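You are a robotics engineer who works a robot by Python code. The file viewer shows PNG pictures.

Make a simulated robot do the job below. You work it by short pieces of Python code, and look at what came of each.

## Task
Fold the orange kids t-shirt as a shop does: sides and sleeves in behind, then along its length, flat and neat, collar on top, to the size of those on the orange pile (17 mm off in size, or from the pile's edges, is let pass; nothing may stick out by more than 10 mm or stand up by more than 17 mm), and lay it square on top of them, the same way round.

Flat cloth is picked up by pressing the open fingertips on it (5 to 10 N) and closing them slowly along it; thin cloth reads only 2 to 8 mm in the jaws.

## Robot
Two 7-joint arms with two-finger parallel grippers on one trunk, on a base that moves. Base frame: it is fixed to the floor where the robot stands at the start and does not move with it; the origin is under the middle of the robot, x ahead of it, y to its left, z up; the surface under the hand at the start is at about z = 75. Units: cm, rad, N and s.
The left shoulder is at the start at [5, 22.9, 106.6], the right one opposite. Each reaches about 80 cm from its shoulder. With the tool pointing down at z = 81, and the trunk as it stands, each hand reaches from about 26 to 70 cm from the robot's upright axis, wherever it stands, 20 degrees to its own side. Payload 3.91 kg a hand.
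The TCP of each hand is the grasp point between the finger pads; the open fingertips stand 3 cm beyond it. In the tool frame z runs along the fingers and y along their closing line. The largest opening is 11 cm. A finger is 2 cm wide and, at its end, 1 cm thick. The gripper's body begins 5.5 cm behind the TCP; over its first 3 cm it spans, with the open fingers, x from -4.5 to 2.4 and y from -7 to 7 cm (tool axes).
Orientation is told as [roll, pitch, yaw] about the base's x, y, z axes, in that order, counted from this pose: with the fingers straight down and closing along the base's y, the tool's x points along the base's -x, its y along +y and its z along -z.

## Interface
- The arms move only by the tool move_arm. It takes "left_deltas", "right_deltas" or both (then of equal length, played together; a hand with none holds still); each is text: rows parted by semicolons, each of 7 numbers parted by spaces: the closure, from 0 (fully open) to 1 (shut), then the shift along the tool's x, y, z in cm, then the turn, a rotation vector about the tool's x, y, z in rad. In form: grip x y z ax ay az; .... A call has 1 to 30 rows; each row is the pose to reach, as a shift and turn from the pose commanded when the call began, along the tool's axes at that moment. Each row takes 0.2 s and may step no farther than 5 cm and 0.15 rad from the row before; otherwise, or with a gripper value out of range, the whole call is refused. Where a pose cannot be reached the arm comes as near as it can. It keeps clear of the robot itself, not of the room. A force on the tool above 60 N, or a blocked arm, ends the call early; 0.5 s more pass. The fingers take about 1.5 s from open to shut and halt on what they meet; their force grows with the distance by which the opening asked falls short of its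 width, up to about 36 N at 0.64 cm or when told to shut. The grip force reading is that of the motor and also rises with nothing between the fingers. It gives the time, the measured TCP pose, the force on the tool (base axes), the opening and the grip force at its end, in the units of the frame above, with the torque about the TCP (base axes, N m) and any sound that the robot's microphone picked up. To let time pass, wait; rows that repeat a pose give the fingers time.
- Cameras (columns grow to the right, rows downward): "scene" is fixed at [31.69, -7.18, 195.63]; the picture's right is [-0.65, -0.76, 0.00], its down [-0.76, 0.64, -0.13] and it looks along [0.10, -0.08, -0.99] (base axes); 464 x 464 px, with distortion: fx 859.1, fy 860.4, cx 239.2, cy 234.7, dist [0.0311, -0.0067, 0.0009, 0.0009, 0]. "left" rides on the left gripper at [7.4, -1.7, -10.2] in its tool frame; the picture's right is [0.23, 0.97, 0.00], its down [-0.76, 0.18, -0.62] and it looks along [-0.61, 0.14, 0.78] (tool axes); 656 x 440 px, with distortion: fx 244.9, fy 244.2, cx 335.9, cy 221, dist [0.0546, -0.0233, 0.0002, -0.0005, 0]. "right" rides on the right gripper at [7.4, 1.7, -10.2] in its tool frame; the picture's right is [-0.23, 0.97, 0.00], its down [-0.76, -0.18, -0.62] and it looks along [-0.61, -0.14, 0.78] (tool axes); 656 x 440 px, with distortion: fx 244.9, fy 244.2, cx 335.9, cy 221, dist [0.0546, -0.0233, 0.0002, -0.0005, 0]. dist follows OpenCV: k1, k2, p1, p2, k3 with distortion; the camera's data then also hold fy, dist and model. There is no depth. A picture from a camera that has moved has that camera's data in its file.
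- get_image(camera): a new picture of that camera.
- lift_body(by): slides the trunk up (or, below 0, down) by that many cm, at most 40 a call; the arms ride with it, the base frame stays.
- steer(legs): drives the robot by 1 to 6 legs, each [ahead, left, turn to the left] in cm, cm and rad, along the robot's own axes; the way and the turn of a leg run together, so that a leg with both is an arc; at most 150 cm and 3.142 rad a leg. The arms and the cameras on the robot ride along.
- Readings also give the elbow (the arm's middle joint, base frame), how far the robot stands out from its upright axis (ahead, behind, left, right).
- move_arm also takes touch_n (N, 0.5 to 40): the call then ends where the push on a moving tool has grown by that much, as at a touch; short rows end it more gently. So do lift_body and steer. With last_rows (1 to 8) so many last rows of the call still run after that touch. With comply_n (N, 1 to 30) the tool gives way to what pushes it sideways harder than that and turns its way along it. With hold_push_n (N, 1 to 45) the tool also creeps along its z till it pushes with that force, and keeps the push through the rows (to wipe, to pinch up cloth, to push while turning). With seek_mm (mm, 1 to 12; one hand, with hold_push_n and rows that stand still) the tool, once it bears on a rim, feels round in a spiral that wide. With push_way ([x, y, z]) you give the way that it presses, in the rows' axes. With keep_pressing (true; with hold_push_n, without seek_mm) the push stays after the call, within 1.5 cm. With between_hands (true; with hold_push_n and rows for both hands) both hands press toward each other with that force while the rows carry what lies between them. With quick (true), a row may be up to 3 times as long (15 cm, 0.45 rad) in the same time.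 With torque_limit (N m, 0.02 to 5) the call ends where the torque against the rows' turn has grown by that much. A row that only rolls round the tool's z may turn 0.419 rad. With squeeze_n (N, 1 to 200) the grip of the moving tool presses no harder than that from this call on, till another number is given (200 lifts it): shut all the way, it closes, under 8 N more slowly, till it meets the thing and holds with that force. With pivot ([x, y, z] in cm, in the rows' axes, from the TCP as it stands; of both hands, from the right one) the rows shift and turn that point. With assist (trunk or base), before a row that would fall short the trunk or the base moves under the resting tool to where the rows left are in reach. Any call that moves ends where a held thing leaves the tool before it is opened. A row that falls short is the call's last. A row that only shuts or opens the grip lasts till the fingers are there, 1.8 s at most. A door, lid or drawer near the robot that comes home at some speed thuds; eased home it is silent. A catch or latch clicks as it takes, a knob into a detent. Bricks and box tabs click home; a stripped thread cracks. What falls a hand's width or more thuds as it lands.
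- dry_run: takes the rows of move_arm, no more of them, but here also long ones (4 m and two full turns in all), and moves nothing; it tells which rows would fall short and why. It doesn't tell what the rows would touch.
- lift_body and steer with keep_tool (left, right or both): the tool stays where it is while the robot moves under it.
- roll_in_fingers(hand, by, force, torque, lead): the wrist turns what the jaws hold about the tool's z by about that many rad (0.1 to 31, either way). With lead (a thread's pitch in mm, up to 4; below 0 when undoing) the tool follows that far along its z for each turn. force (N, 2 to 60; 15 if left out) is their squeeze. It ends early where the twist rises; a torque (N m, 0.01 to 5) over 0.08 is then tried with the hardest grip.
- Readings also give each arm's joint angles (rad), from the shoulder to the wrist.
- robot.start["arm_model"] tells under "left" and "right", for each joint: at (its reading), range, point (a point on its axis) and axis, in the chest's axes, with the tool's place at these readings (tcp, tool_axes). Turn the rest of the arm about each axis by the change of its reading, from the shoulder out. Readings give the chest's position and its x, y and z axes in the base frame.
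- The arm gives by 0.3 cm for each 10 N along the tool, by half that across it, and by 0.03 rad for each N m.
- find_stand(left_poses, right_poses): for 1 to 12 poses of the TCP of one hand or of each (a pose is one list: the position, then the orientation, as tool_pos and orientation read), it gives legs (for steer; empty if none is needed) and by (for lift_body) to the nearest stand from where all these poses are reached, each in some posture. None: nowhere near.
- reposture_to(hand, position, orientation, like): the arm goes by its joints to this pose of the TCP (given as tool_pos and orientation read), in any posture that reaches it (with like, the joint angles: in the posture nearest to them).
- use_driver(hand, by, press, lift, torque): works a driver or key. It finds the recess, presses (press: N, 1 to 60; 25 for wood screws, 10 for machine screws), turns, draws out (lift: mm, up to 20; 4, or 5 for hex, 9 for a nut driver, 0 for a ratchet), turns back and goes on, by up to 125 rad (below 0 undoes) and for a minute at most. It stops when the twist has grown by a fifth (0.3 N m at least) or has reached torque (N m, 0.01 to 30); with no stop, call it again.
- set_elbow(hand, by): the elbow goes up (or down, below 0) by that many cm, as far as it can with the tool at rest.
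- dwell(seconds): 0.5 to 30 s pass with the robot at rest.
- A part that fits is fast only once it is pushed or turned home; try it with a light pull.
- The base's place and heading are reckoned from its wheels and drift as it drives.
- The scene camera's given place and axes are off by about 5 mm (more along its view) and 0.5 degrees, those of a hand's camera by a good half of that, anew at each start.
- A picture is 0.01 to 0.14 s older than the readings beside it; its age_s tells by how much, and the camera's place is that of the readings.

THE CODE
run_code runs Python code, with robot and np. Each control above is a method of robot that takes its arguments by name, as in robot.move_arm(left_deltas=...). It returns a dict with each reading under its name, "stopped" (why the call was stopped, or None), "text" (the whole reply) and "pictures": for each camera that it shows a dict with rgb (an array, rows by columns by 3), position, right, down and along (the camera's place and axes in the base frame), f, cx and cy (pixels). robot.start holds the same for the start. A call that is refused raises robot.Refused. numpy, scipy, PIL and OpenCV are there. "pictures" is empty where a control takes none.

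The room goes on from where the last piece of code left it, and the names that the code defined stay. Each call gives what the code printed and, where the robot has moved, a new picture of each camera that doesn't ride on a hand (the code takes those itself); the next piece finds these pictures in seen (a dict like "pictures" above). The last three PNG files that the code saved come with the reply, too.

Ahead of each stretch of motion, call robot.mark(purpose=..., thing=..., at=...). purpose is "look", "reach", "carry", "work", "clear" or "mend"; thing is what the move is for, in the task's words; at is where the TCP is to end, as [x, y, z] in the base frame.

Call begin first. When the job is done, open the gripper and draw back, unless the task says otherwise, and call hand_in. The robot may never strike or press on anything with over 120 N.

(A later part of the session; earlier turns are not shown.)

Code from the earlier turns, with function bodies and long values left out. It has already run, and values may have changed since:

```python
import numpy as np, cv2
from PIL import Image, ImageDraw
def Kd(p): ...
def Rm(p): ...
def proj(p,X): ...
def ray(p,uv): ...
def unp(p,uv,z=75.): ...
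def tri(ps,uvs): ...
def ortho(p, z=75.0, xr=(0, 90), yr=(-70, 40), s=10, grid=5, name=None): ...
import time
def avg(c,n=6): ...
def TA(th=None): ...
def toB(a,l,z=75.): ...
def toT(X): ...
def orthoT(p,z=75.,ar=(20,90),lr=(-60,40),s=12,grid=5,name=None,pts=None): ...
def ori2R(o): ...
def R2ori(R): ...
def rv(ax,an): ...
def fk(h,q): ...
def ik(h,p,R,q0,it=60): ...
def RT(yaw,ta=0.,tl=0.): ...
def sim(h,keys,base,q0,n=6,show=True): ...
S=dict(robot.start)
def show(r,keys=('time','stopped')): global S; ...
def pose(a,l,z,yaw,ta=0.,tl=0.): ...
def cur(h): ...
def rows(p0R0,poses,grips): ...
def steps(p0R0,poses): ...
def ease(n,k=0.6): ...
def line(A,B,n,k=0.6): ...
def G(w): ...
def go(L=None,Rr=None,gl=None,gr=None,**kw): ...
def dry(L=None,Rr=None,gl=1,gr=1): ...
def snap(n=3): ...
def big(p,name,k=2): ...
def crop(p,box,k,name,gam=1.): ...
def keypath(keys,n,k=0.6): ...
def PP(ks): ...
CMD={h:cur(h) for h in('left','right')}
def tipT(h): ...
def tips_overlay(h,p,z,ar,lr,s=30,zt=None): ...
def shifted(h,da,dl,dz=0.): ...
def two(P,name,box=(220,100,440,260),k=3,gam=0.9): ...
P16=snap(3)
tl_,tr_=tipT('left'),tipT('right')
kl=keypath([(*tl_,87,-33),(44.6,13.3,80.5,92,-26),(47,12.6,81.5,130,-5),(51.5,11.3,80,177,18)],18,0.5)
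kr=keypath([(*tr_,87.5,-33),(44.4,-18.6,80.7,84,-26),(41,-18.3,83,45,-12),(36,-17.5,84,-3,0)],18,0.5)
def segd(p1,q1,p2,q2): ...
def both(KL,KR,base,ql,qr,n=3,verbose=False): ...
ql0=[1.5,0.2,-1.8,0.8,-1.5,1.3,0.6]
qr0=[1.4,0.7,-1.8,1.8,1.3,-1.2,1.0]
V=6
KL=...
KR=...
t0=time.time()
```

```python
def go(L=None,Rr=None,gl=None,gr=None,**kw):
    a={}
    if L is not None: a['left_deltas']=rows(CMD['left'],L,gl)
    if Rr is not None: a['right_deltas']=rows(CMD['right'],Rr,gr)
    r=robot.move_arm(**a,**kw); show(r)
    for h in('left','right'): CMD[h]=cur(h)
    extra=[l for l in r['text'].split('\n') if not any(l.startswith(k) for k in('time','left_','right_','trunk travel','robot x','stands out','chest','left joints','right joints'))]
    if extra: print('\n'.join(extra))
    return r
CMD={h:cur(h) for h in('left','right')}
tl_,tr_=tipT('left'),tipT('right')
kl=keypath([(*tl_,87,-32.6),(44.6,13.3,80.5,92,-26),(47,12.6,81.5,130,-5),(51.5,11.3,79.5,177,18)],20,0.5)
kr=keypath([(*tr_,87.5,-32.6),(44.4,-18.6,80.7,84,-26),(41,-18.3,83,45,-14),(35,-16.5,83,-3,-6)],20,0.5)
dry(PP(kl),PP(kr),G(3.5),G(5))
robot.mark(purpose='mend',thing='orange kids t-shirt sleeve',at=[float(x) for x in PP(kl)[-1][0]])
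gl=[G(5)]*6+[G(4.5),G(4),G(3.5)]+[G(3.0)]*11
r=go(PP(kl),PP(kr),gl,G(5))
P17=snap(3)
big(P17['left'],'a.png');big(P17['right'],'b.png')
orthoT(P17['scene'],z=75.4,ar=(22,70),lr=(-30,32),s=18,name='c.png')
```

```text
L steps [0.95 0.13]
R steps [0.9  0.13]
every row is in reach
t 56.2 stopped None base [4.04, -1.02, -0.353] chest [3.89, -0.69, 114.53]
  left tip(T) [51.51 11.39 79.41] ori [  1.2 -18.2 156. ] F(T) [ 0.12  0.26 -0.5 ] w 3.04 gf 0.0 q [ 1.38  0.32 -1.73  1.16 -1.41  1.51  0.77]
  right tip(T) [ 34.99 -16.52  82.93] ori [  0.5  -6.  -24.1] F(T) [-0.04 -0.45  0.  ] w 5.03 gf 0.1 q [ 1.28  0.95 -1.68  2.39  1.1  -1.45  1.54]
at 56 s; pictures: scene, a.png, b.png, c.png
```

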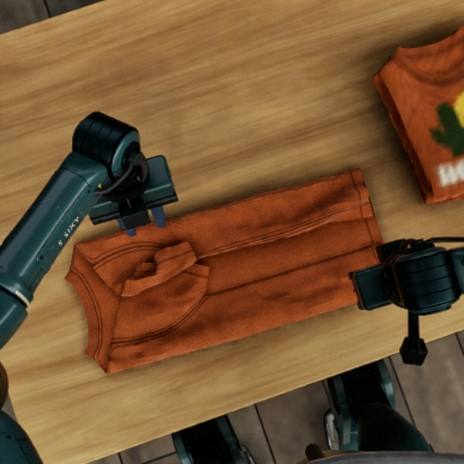

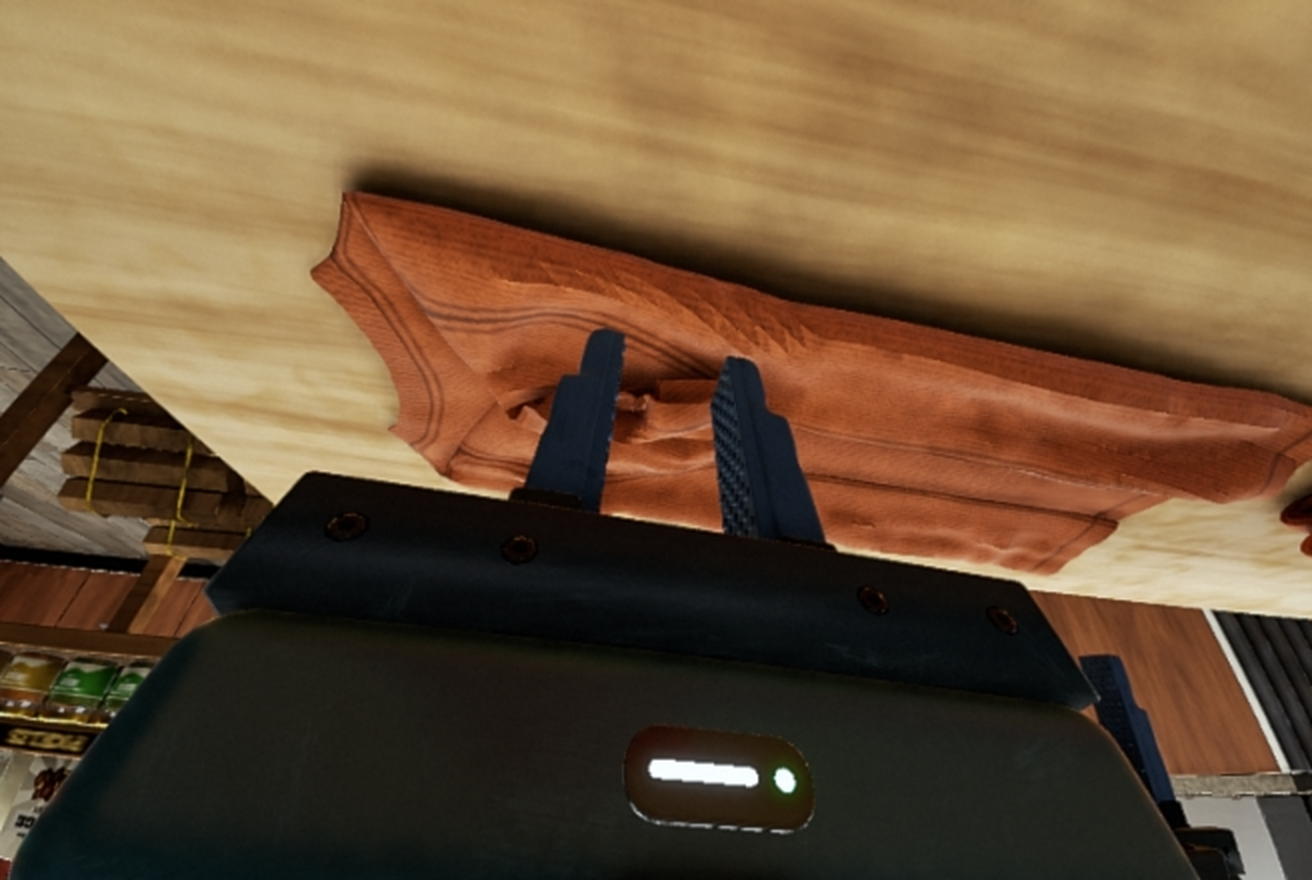

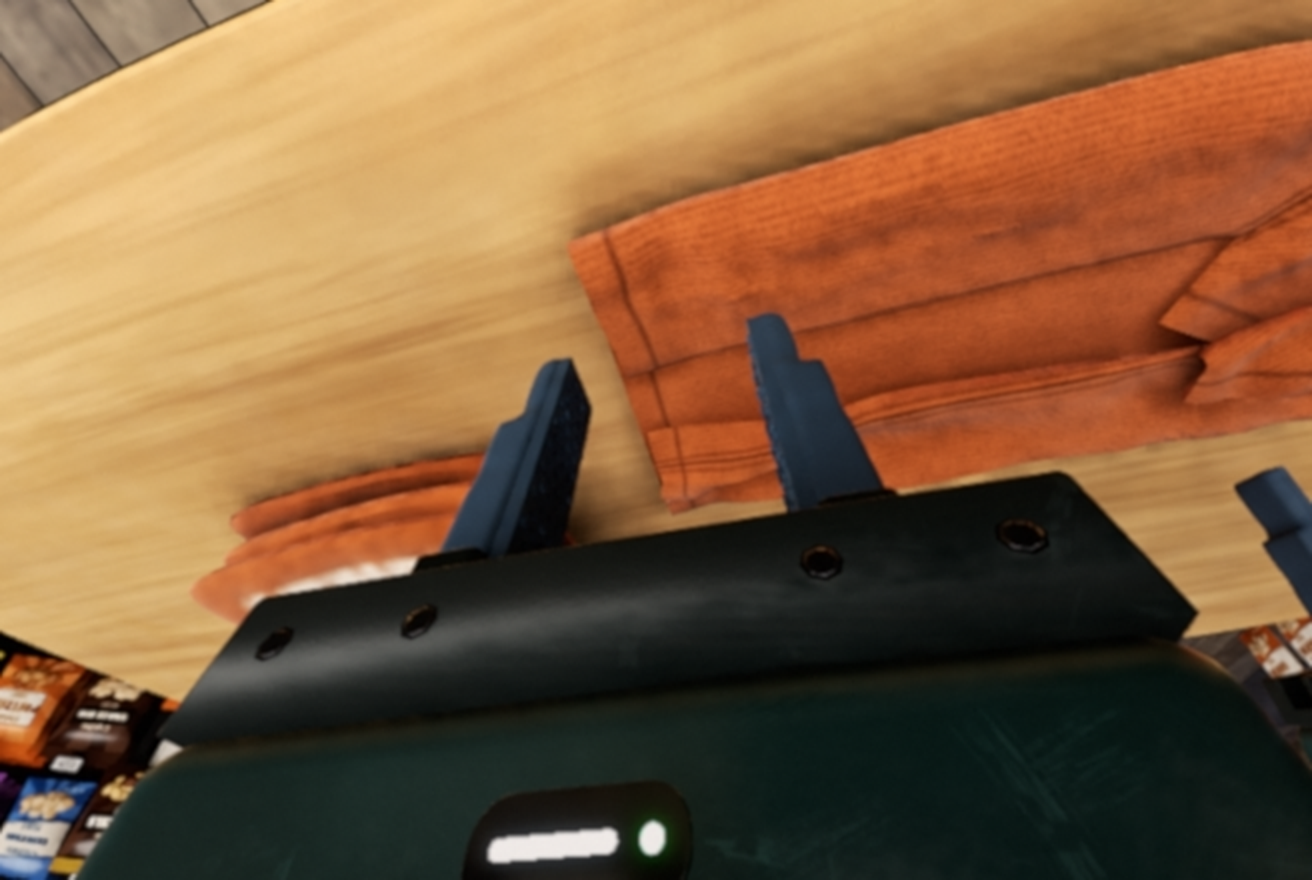

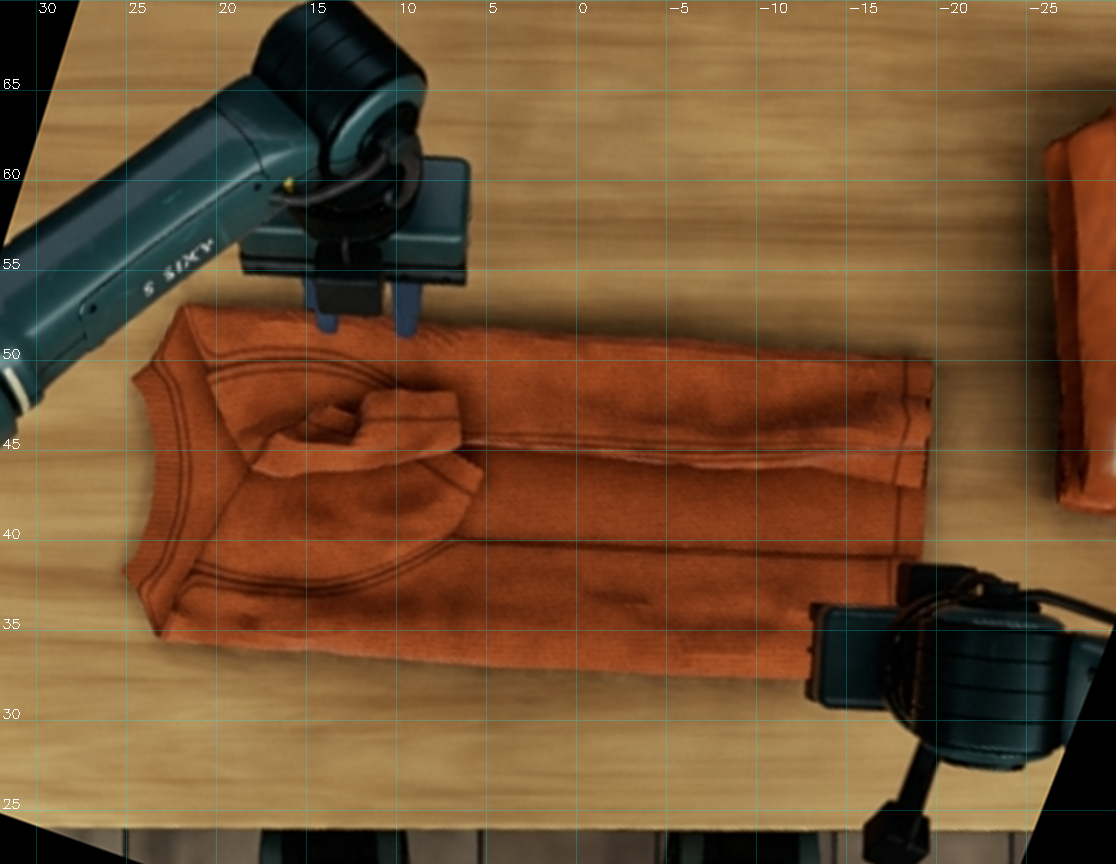

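```python
pL=avg('left',6)
crop(pL,(220,140,420,260),6,'a.png',0.85)
crop(P16['left'],(270,30,430,250),5,'b.png',0.85)
# plane sweep between the two left-camera views and the scene view
def sweep(ps,ar,lr,zs,s=10,win=9):
    cs=[]
    for z in zs:
        ims=[cv2.GaussianBlur(cv2.cvtColor(orthoT(p,z=z,ar=ar,lr=lr,s=s,grid=0),cv2.COLOR_RGB2GRAY).astype(np.float32),(0,0),0.8) for p in ps]
        hp=[i-cv2.GaussianBlur(i,(0,0),4) for i in ims]
        f=lambda x: cv2.GaussianBlur(x,(0,0),win)
        cs.append(f(hp[0]*hp[1])/np.sqrt(f(hp[0]**2)*f(hp[1]**2)+1e-6))
    cs=np.array(cs); return np.array(zs)[cs.argmax(0)],cs.max(0)
zs=np.arange(74.4,79,0.1)
Z,C=sweep([P16['left'],pL],(40,54),(4,22),zs)
for a in range(53,41,-1):
    print(a,' '.join(('%4.1f'%(Z[int((54-a)*10),int((22-l)*10)]-74.75) if C[int((54-a)*10),int((22-l)*10)]>0.35 else '  . ') for l in range(21,4,-1)))
Image.fromarray(np.vstack([orthoT(p,z=76.2,ar=(40,54),lr=(2,24),s=40,grid=1) for p in(P16['left'],pL)])).save('c.png')
```

```text
53 -0.3   .    .   0.6  0.5  1.0  0.9  0.9  0.9  2.1  2.1  1.0  1.0  1.0   .    .    . 
52 -0.3   .    .    .    .    .    .   0.9  0.9  0.9  1.0  1.0  1.0  1.0   .    .    . 
51 -0.3   .    .    .    .    .    .   0.5  0.5  1.6   .   3.1  3.1   .    .    .    . 
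50   .    .    .    .   0.7   .    .    .    .    .    .   3.2   .    .    .    .    . 
49 -0.1   .    .    .    .    .    .    .    .    .    .    .    .    .    .    .    . 
48  0.8  1.5  1.8   .    .    .    .    .   0.7   .    .    .    .    .    .    .    . 
47  0.9  1.5  1.6  1.7   .    .    .    .    .   3.2   .    .    .    .    .    .    . 
46  0.9  1.3  1.6  1.6   .    .    .    .    .    .    .    .    .    .    .    .    . 
45  0.7   .    .    .    .    .    .    .    .    .    .   2.3   .    .    .    .    . 
44  0.5   .    .    .    .    .    .    .    .    .   3.8  2.3   .    .    .    .    . 
43  0.5   .    .    .    .    .    .    .    .   3.8  3.8   .    .    .    .    .    . 
42   .    .    .    .    .    .    .    .    .    .   1.5  1.6  1.7   .    .    .    .
at 56 s; pictures: a.png, b.png, c.png
```

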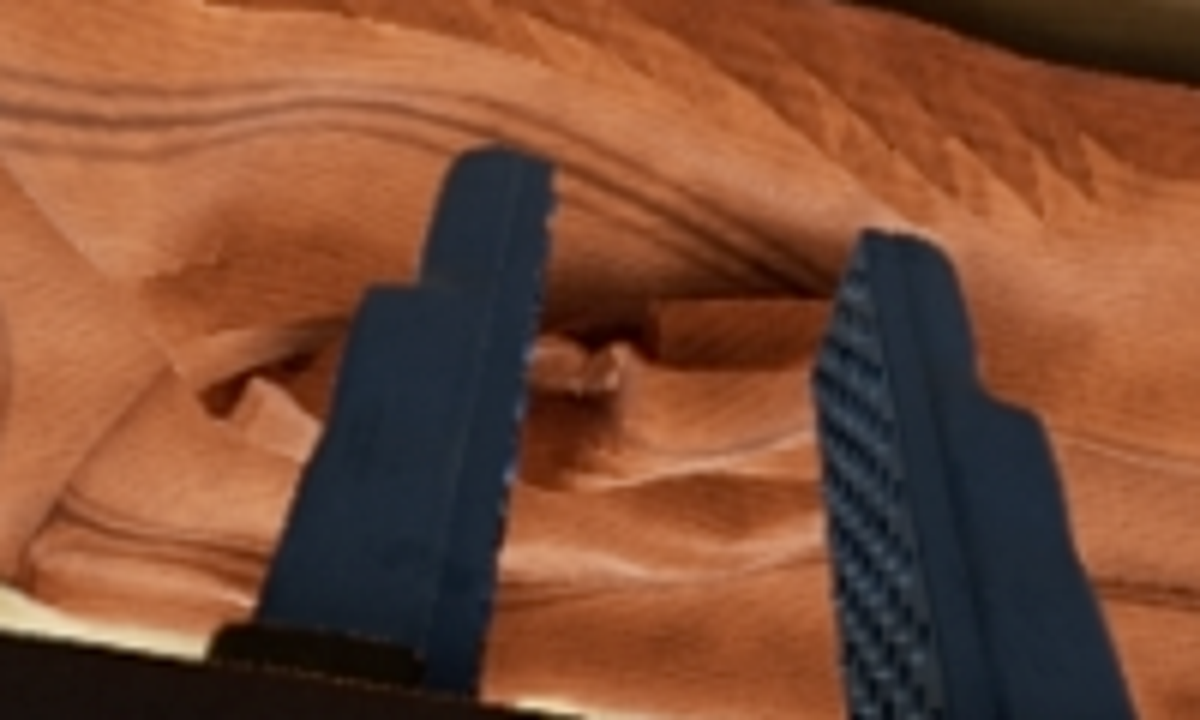

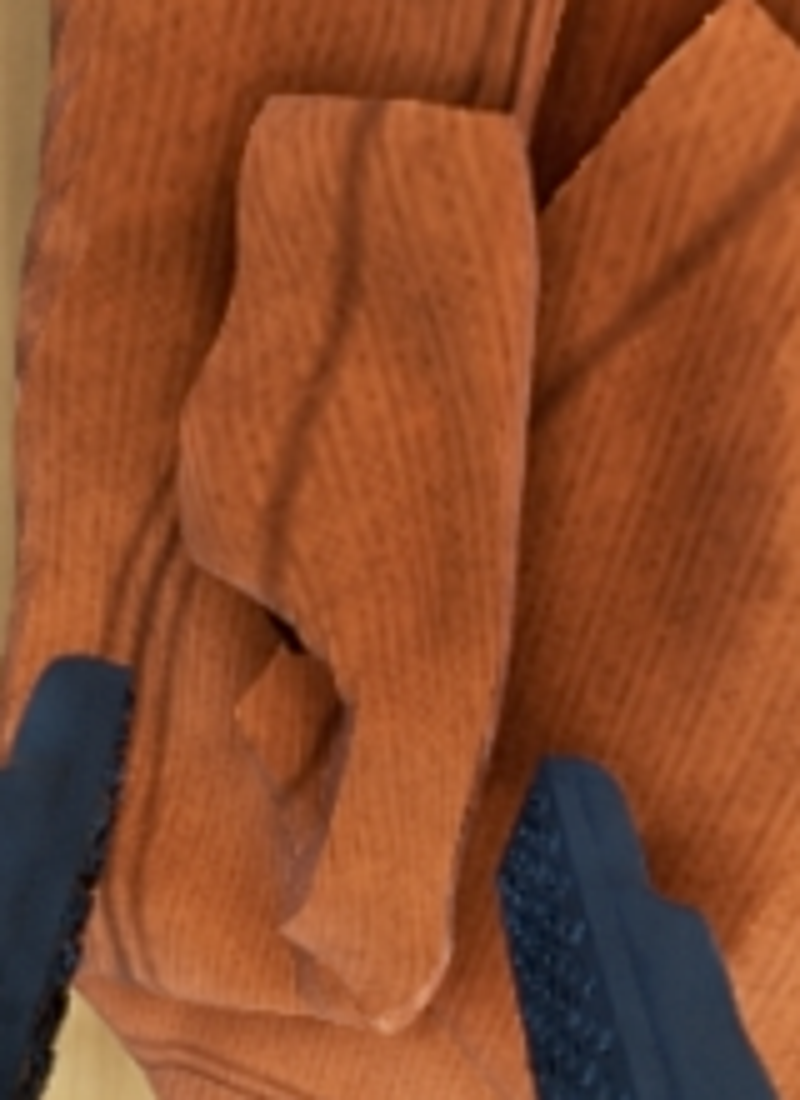

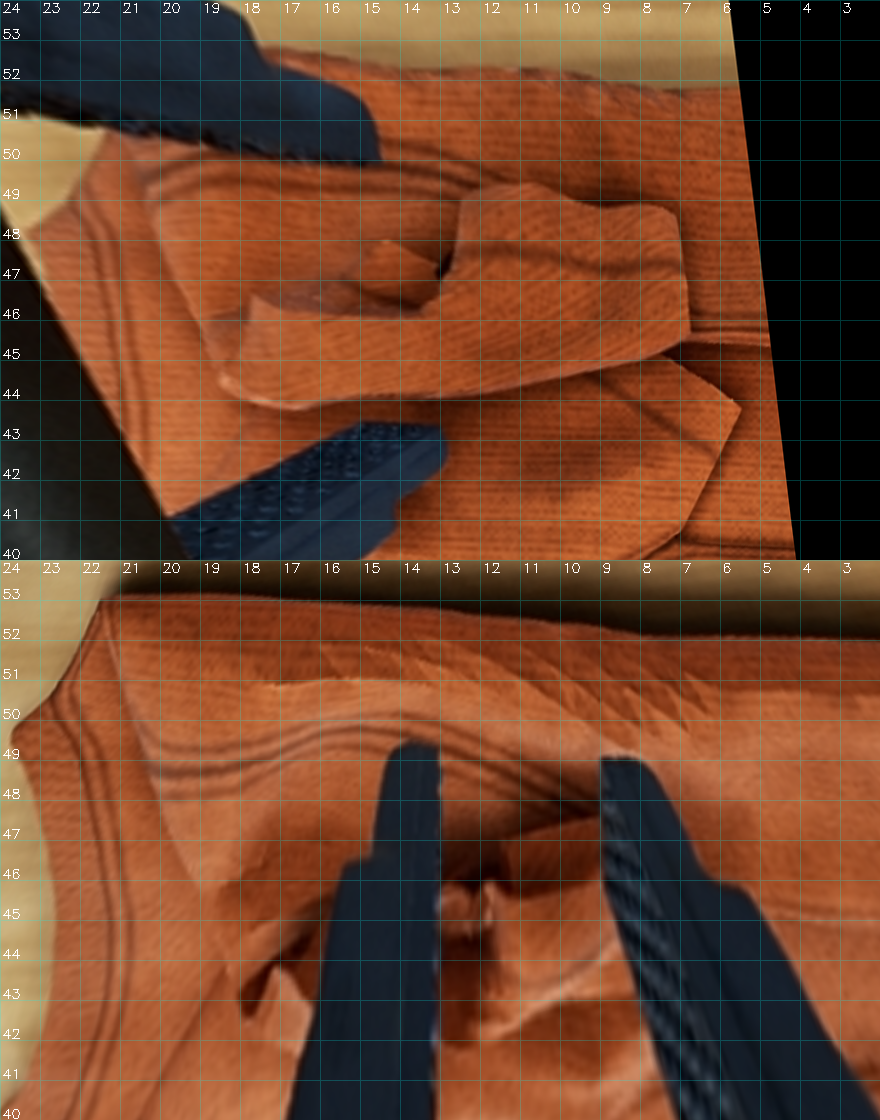

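```python
tl_=tipT('left')
kl=keypath([(*tl_,177,18),(51.0,11.6,77.3,177,7),(50.0,11.7,76.45,177,2),(48,11.8,76.35,177,0),(43,12.1,76.4,177,0)],14,0.6)
dry(PP(kl),None,G(3.6))
robot.mark(purpose='mend',thing='orange kids t-shirt sleeve',at=[float(x) for x in pose(36,12.5,76.4,177)[0]])
r=go(PP(kl),None,G(3.6),None)
P18=snap(3)
big(P18['left'],'a.png');big(P18['right'],'b.png')
orthoT(P18['scene'],z=75.4,ar=(22,70),lr=(-30,32),s=18,name='c.png')
```

```text
L steps [1.27 0.06]
every row is in reach
t 59.3 stopped None base [4.04, -1.02, -0.353] chest [3.89, -0.68, 114.53]
  left tip(T) [43.08 12.09 76.37] ori [  0.    0.5 155.9] F(T) [ 0.08  0.35 -0.3 ] w 3.63 gf 0.1 q [ 1.37  0.57 -1.86  1.86 -1.87  1.24  1.3 ]
  right tip(T) [ 35.01 -16.52  82.93] ori [  0.5  -6.  -24. ] F(T) [-0.14 -0.48  0.1 ] w 5.03 gf 0.1 q [ 1.28  0.95 -1.68  2.39  1.1  -1.45  1.54]
at 59 s; pictures: scene, a.png, b.png, c.png
```

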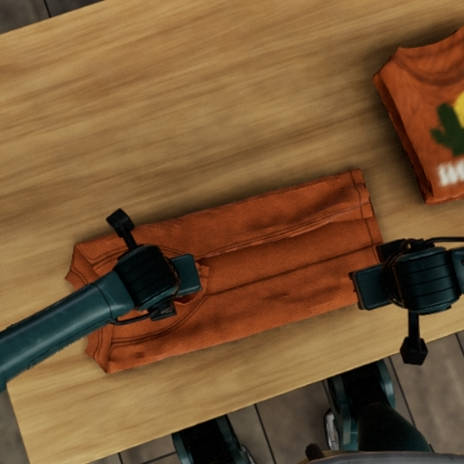

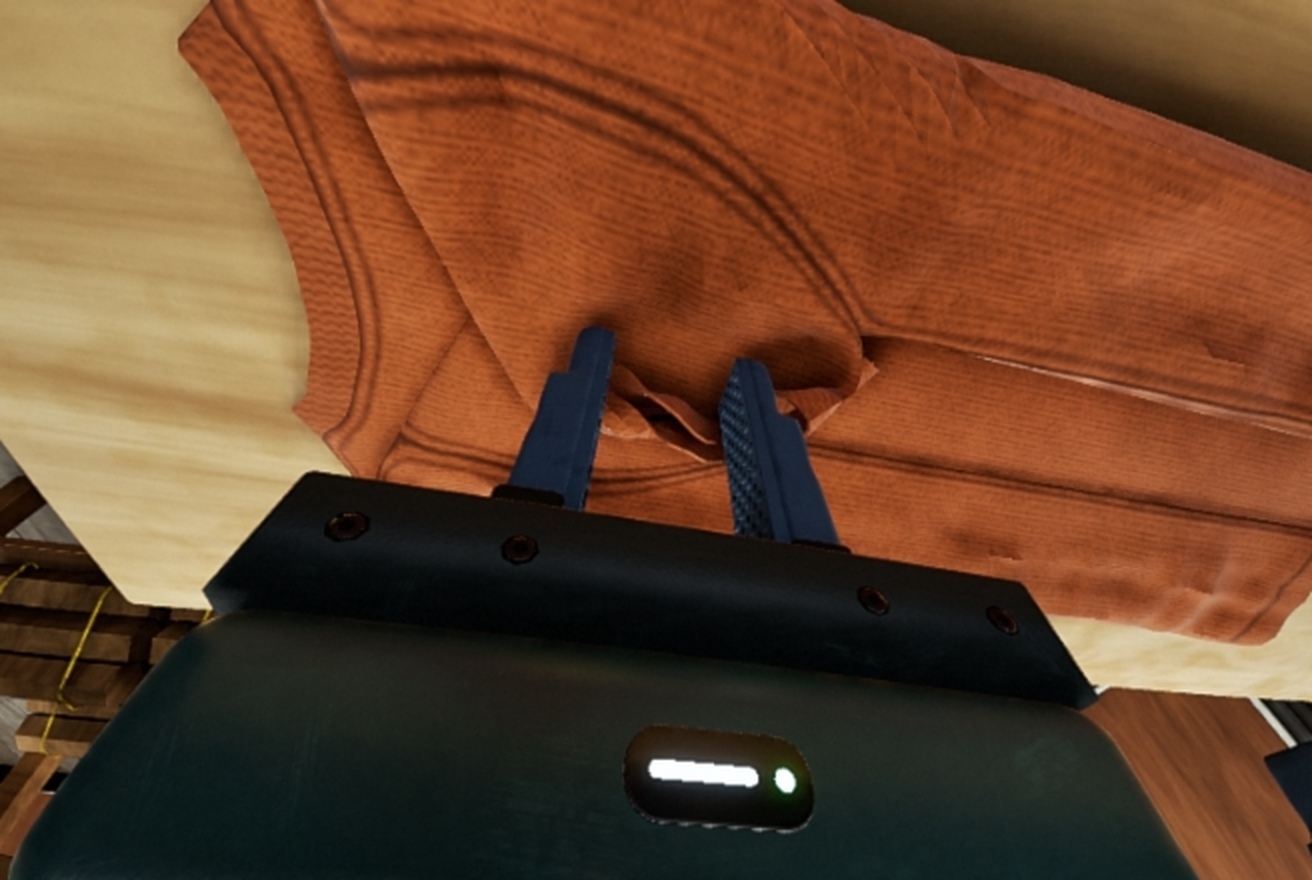

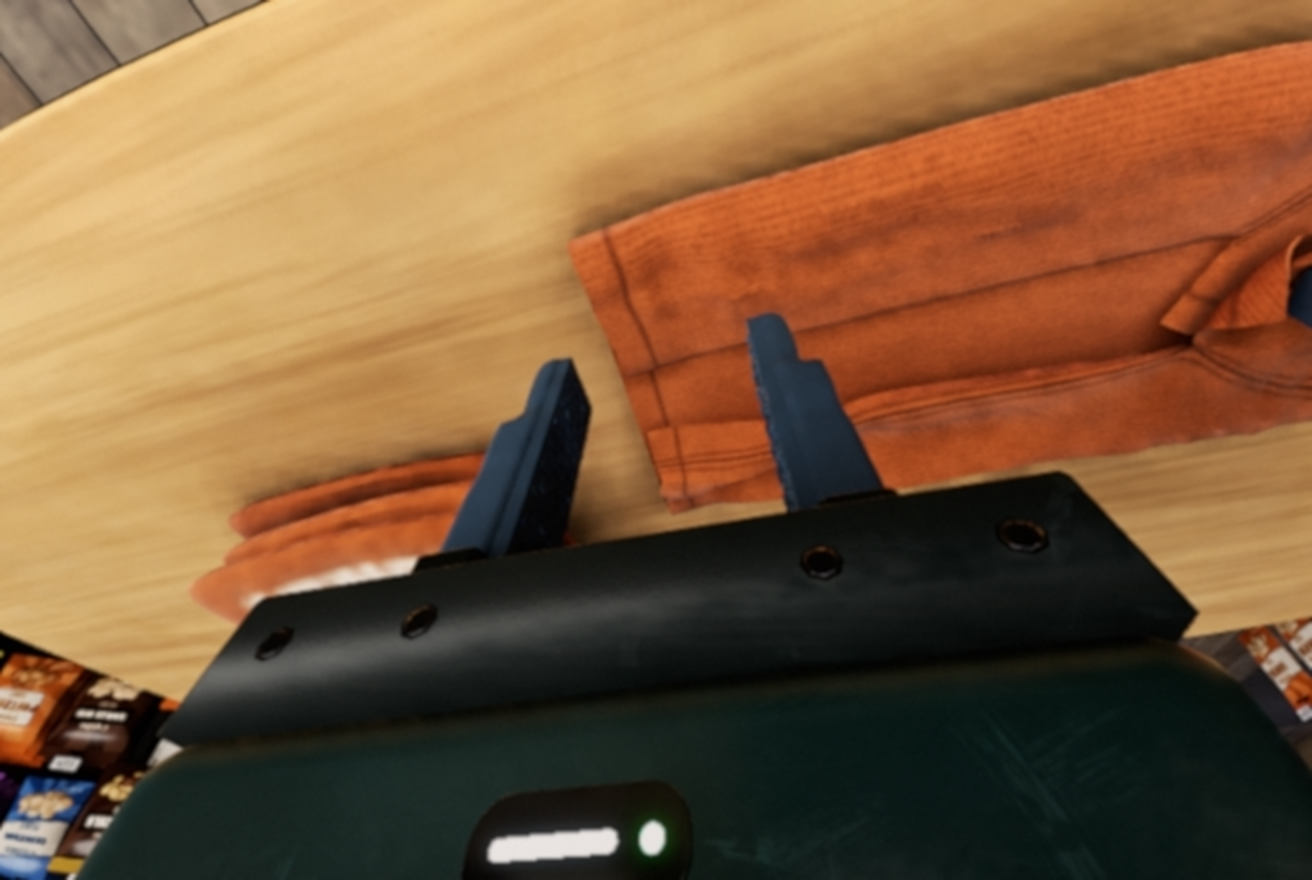

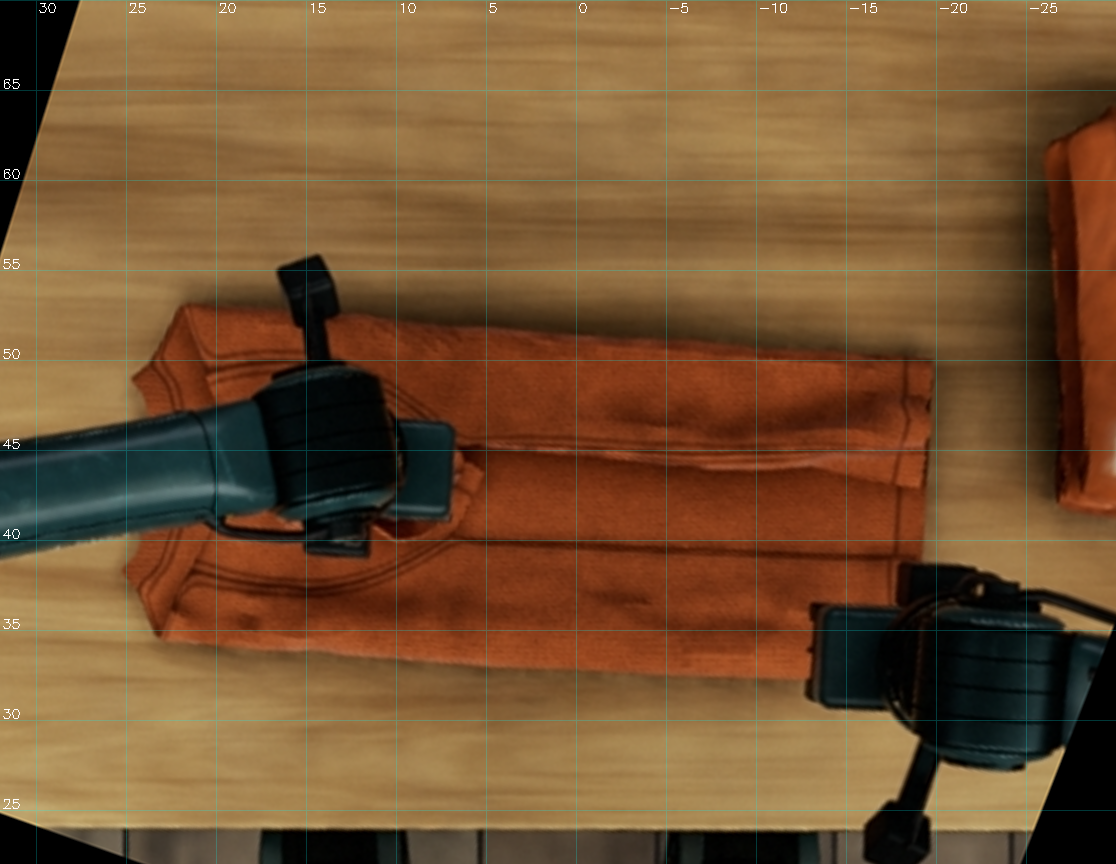

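```python
tl_=tipT('left')
kl=keypath([(*tl_,177,0),(39,12.4,76.35,177,0),(35.8,12.6,76.45,177,0),(34.8,12.5,77.5,177,0),(35.5,11,81,177,1),(41,3,84,177,3)],16,0.6)
dry(PP(kl),None,G(3.6))
r=go(PP(kl),None,G(3.6),None)
P19=snap(3)
big(P19['left'],'a.png');big(P19['right'],'b.png')
orthoT(P19['scene'],z=75.4,ar=(22,70),lr=(-30,32),s=18,name='c.png')
```

```text
L steps [2.11 0.01]
every row is in reach
t 63.0 stopped None base [4.04, -1.02, -0.353] chest [3.89, -0.7, 114.65]
  left tip(T) [41.04  2.96 84.  ] ori [  0.1  -3.2 156. ] F(T) [-0.26  0.12 -0.2 ] w 3.63 gf 0.1 q [ 1.46  0.33 -1.73  1.83 -1.67  1.42  1.44]
  right tip(T) [ 35.02 -16.54  82.92] ori [  0.5  -6.  -24. ] F(T) [ 0.17 -0.15 -0.3 ] w 5.03 gf 0.0 q [ 1.28  0.95 -1.68  2.39  1.09 -1.45  1.54]
at 63 s; pictures: scene, a.png, b.png, c.png
```

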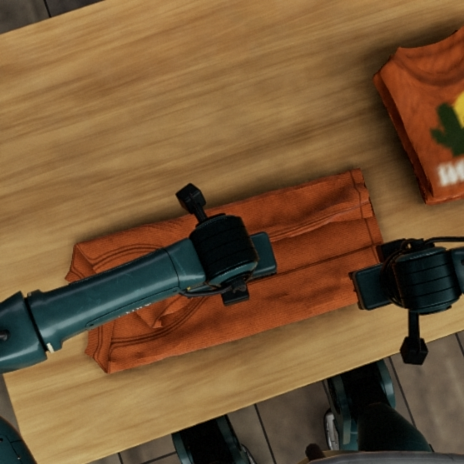

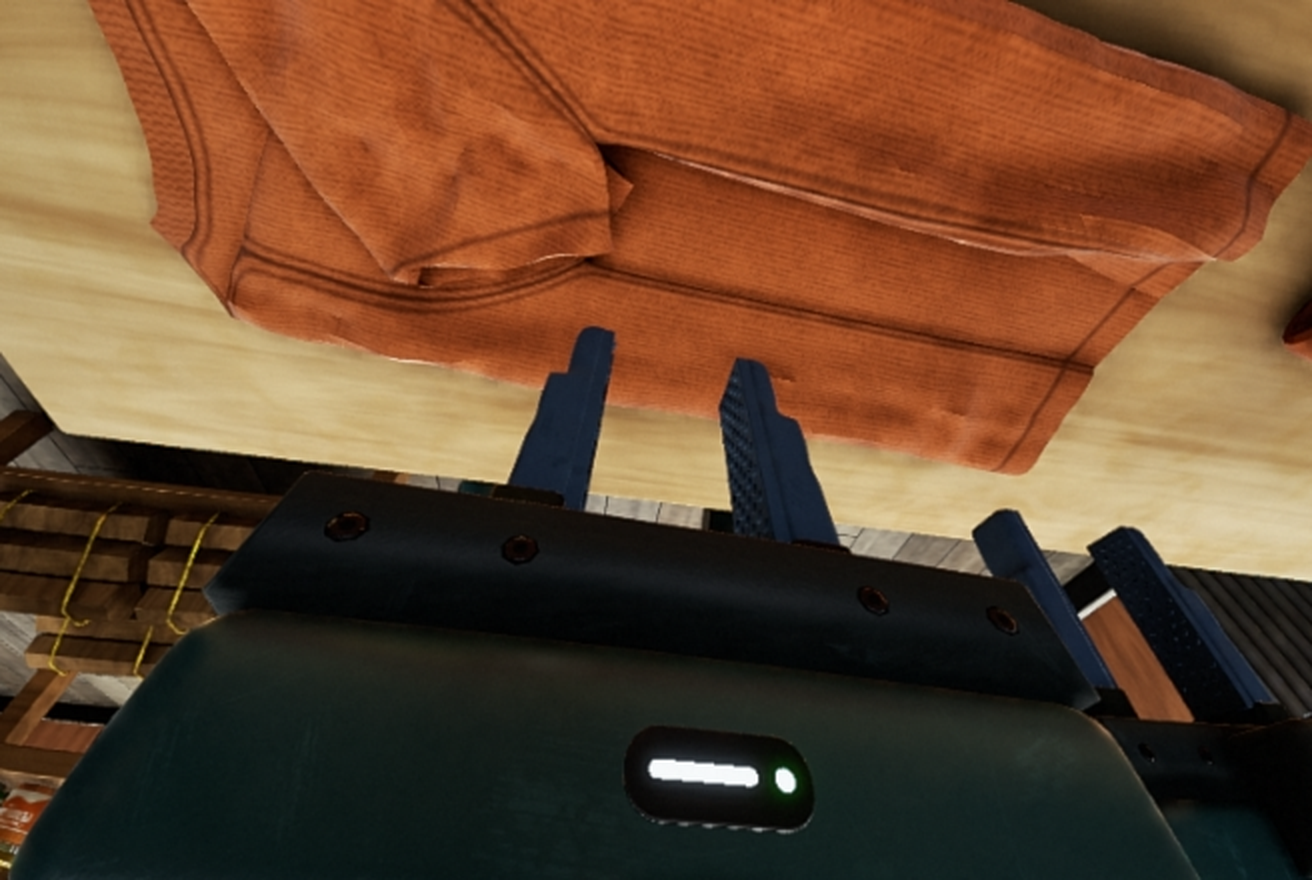

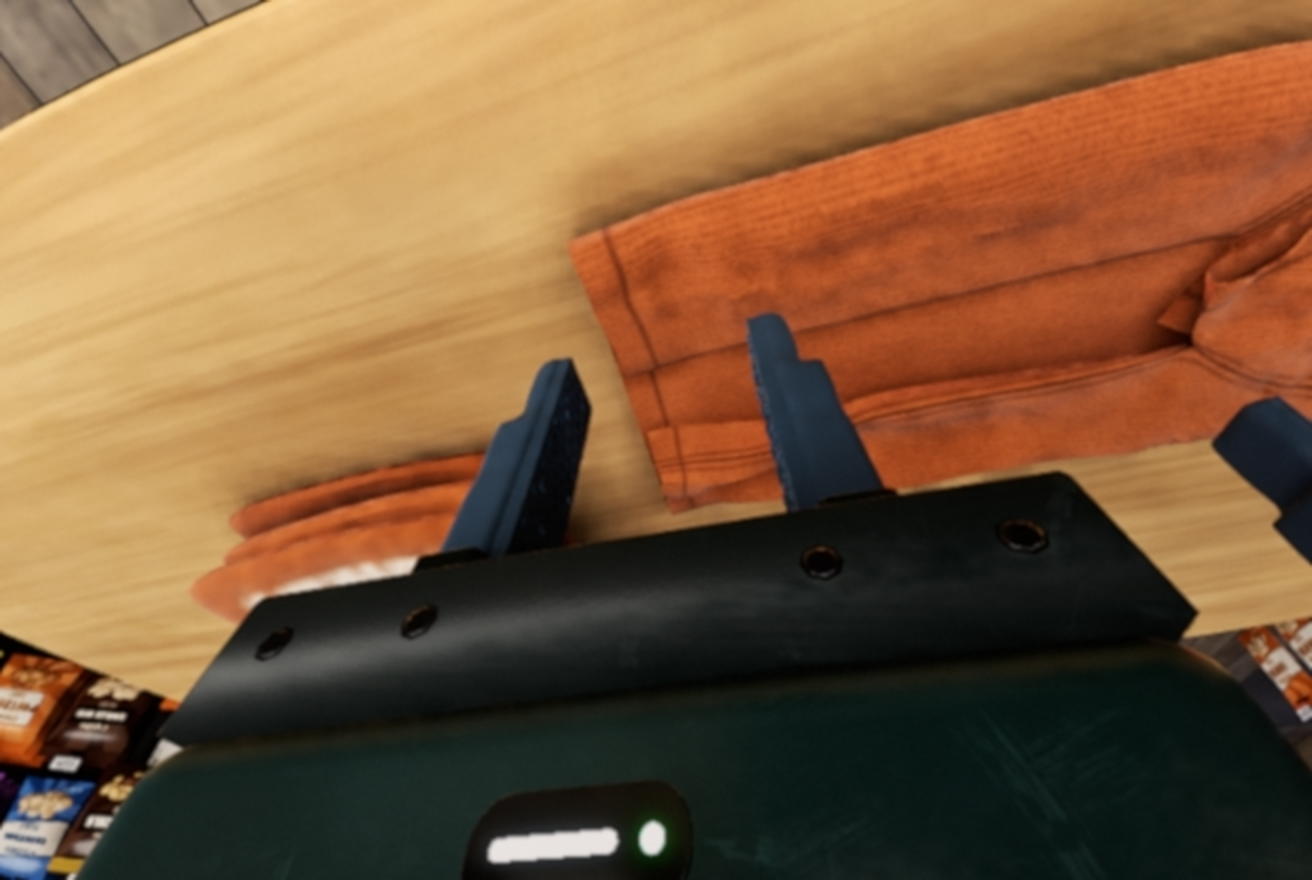

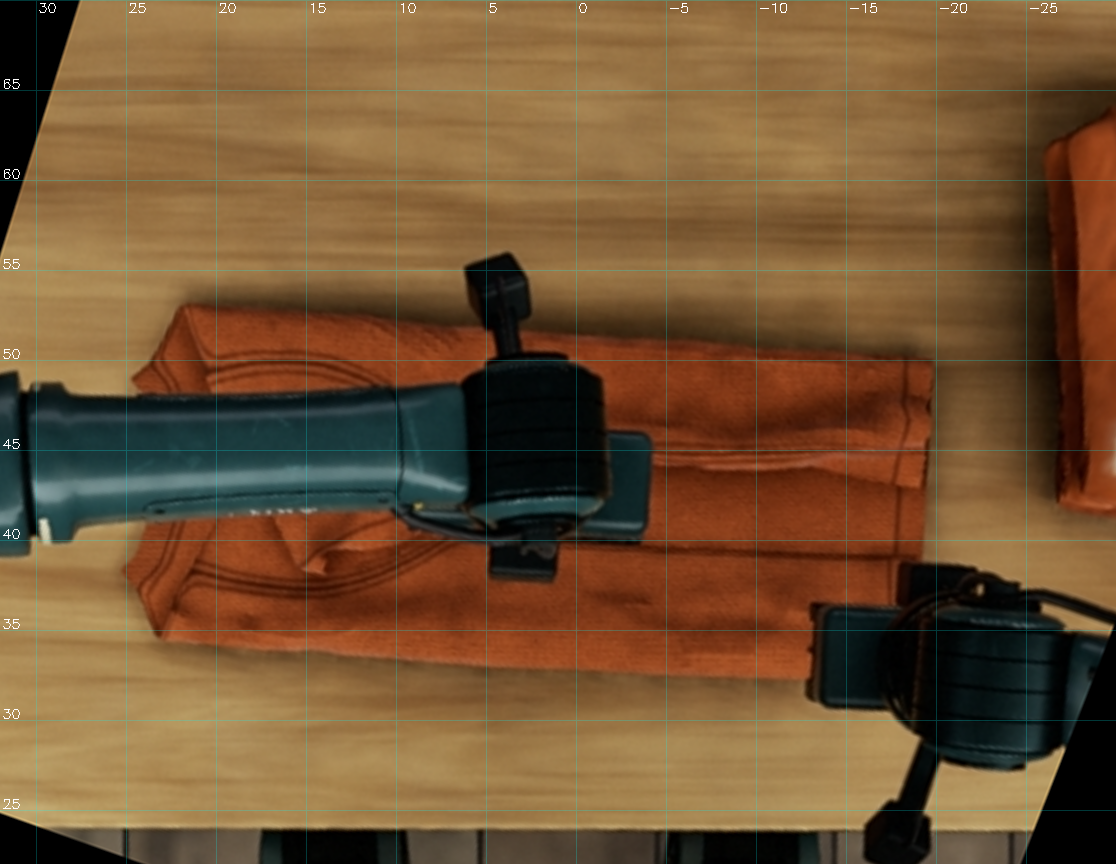

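```python
V=3
KL=[(47.3,-15.8,75,177,V,0),(47.3,-16,94,177,V,5),(48.4,3,78,177,V,20),(48.9,12,77.5,177,V,-12),(47.7,-10.5,75,177,V,0),(47.7,-8,103,177,V,0)]
KR=[(35,-15.2,75,-3,-V,0),(35,-15.4,94,-3,-V,5),(36.1,3.7,78,-3,-V,20),(36.6,12.7,77.5,-3,-V,-12),(35.2,-9.8,75,-3,-V,0),(35.2,-7.3,103,-3,-V,0)]
for zc in(114.5,110):
 for hd,l0,a0 in((0.8,0.5,4.1),(0.8,-3,4.1),(0.8,-5,4.1),(-5,-2,4.1),(-8,0.5,4.1),(-10,-2,4.1),(-12,0.5,4.1),(-15,0.5,4.1)):
      o=both(KL,KR,(a0,l0,hd,zc),S['left_joint angles'],S['right_joint angles'],n=2)
      print(hd,l0,zc,'L',o[:,0].round(1),'R',o[:,1].round(1),'d',o[:,2].round(0))
pl=line(CMD['left'],pose(47.3,-15.8,75,177,V),10);pr=line(CMD['right'],pose(35,-15.2,75.5,-3,-V),10)
dry(pl,pr,G(6),G(6))
```

```text
0.8 0.5 114.5 L [1.5 0.  0.  0.  0.  0. ] R [0. 0. 0. 0. 0. 0.] d [14. 14. 12. 13. 13. 14.]
0.8 -3 114.5 L [0. 0. 0. 0. 0. 0.] R [0. 0. 0. 0. 0. 0.] d [13. 14. 12. 13. 14. 14.]
0.8 -5 114.5 L [0. 0. 0. 0. 0. 0.] R [0. 0. 0. 0. 0. 0.] d [13. 14. 12. 13. 14. 14.]
-5 -2 114.5 L [0. 0. 0. 0. 0. 0.] R [0. 0. 0. 0. 0. 0.] d [14. 14. 13. 13. 14. 14.]
-8 0.5 114.5 L [0. 0. 0. 0. 0. 0.] R [0. 0. 0. 0. 0. 0.] d [14. 14. 13. 14. 14. 14.]
-10 -2 114.5 L [0. 0. 0. 0. 0. 0.] R [0. 0. 0. 0. 0. 0.] d [14. 14. 13. 13. 14. 14.]
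-12 0.5 114.5 L [0. 0. 0. 0. 0. 0.] R [0. 0. 0. 0. 0. 0.] d [14. 14. 13. 14. 14. 14.]
-15 0.5 114.5 L [0. 0. 0. 0. 0. 0.] R [0. 0. 0. 0. 0. 0.] d [14. 14. 14. 14. 15. 15.]
0.8 0.5 110 L [0. 0. 0. 0. 0. 0.] R [0. 0. 0. 0. 0. 0.] d [13. 13. 13. 13. 14. 13.]
0.8 -3 110 L [0. 0. 0. 0. 0. 0.] R [0. 0. 0. 0. 0. 0.] d [13. 14. 12. 13. 14. 13.]
0.8 -5 110 L [0. 0. 0. 0. 0. 0.] R [0. 0. 0. 0. 0. 0.] d [14. 14. 12. 13. 14. 13.]
-5 -2 110 L [0. 0. 0. 0. 0. 0.] R [0. 0. 0. 0. 0. 0.] d [14. 14. 13. 13. 14. 14.]
-8 0.5 110 L [0. 0. 0. 0. 0. 0.] R [0. 0. 0. 0. 0. 0.] d [14. 14. 13. 14. 14. 14.]
-10 -2 110 L [0. 0. 0. 0. 0. 0.] R [0. 0. 0. 0. 0. 0.] d [14. 14. 13. 13. 14. 14.]
-12 0.5 110 L [0. 0. 0. 0. 0. 0.] R [0. 0. 0. 0. 0. 0.] d [14. 14. 13. 14. 14. 14.]
-15 0.5 110 L [0. 0. 0. 0. 0. 0.] R [0. 0. 0. 0. 0. 0.] d [14. 14. 14. 14. 15. 14.]
L steps [2.88 0.  ]
R steps [1.   0.01]
every row is in reach
at 63 s; pictures: scene
```

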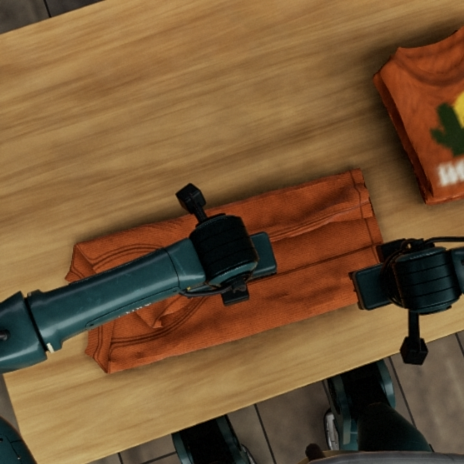

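```python
def chain(A,keys,ns):
    out=[];prev=A
    for k,n in zip(keys,ns):
        B=pose(*k); out+=line(prev,B,n,0); prev=B
    return out
for V in(2,4):
  for dl in(0,-1.0):
    KL=[(47.3,-15.8+dl,74.2,177,V,0),(47.3,-16+dl,94,177,V,5),(48.4,3,78,177,V,20),(48.9,12,77.5,177,V,-12),(47.7,-10.5,74.5,177,V,0),(47.7,-8,103,177,V,0)]
    KR=[(35,-15.2+dl,75,-3,-V,0),(35,-15.4+dl,94,-3,-V,5),(36.1,3.7,78,-3,-V,20),(36.6,12.7,77.5,-3,-V,-12),(35.2,-9.8,75,-3,-V,0),(35.2,-7.3,103,-3,-V,0)]
    ns=[6,5,6,4,5,4]
    print(V,dl,robot.dry_run(left_deltas=rows(CMD['left'],chain(CMD['left'],KL,ns),G(6)),right_deltas=rows(CMD['right'],chain(CMD['right'],KR,ns),G(6)))['text'])
```

```text
2 0 every row is in reach
2 -1.0 left hand would fall short: row 6 (row 6: joint 2 at its end (1 is at the shoulder); short by 0.9 cm and 0.0 rad; another posture of the arm reaches the last pose; with assist the robot looks for a place from which the rows are in reach)
4 0 left hand would fall short: row 6 (row 6: joint 2 at its end (1 is at the shoulder); short by 0.3 cm and 0.0 rad; another posture of the arm reaches the last pose; with assist the robot looks for a place from which the rows are in reach)
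4 -1.0 left hand would fall short: row 6 (row 6: joint 2 at its end (1 is at the shoulder); short by 1.2 cm and 0.0 rad; another posture of the arm reaches the last pose; with assist the robot looks for a place from which the rows are in reach)
at 63 s; pictures: scene
```

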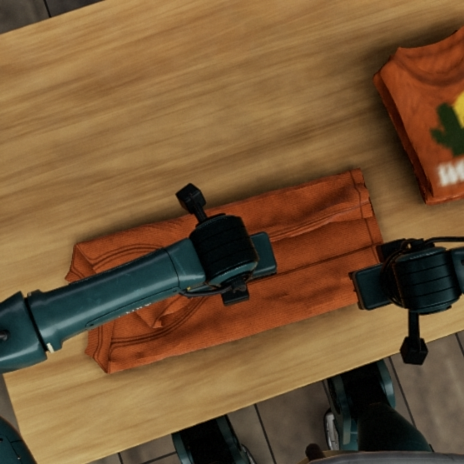

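```python
V=2
robot.mark(purpose='reach',thing='orange kids t-shirt hem',at=[float(x) for x in pose(47.3,-15.6,75.2,177,V)[0]])
r=robot.lift_body(by=-4.5); show(r); CMD={h:cur(h) for h in('left','right')}
pl=line(CMD['left'],pose(47.3,-15.5,78.3,177,V),9,0.8);pr=line(CMD['right'],pose(35.1,-15.4,78.4,-3,-V),9,0.8)
dry(pl,pr,G(6),G(6))
gl=[G(w) for w in np.linspace(4.2,6,5)]+[G(6)]*4
r=go(pl,pr,gl,G(6))
P20=snap(3)
big(P20['left'],'a.png');big(P20['right'],'b.png')
Image.fromarray(np.hstack([tips_overlay('left',P20['left'],75.9,(36,56),(-26,-6)),tips_overlay('right',P20['right'],76.4,(28,48),(-26,-6))])).save('c.png')
```

```text
t 64.1 stopped None base [4.04, -1.02, -0.353] chest [3.89, -0.66, 110.05]
  left tip(T) [41.04  3.   79.55] ori [  0.1  -3.1 156.1] F(T) [-0.17  0.15  0.  ] w 3.63 gf 0.1 q [ 1.48  0.33 -1.74  1.83 -1.66  1.4   1.45]
  right tip(T) [ 35.06 -16.54  78.43] ori [  0.5  -6.1 -24. ] F(T) [-0.35  0.08  0.1 ] w 5.03 gf 0.0 q [ 1.29  0.95 -1.69  2.39  1.1  -1.44  1.54]
L steps [3.15 0.  ]
R steps [0.19 0.01]
every row is in reach
t 66.4 stopped None base [4.04, -1.02, -0.353] chest [3.89, -0.65, 110.05]
  left tip(T) [ 47.17 -15.51  78.25] ori [  0.1  -2.3 156.1] F(T) [-0.04  0.09  0.  ] w 5.97 gf 0.0 q [ 1.4  -0.33 -1.7   0.92 -1.61  1.43  1.2 ]
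  right tip(T) [ 35.05 -15.44  78.45] ori [  0.   -2.4 -23.9] F(T) [-0.17  0.15  0.  ] w 6.01 gf 0.1 q [ 1.3   0.9  -1.67  2.33  1.19 -1.46  1.53]
at 66 s; pictures: scene, a.png, b.png, c.png
```

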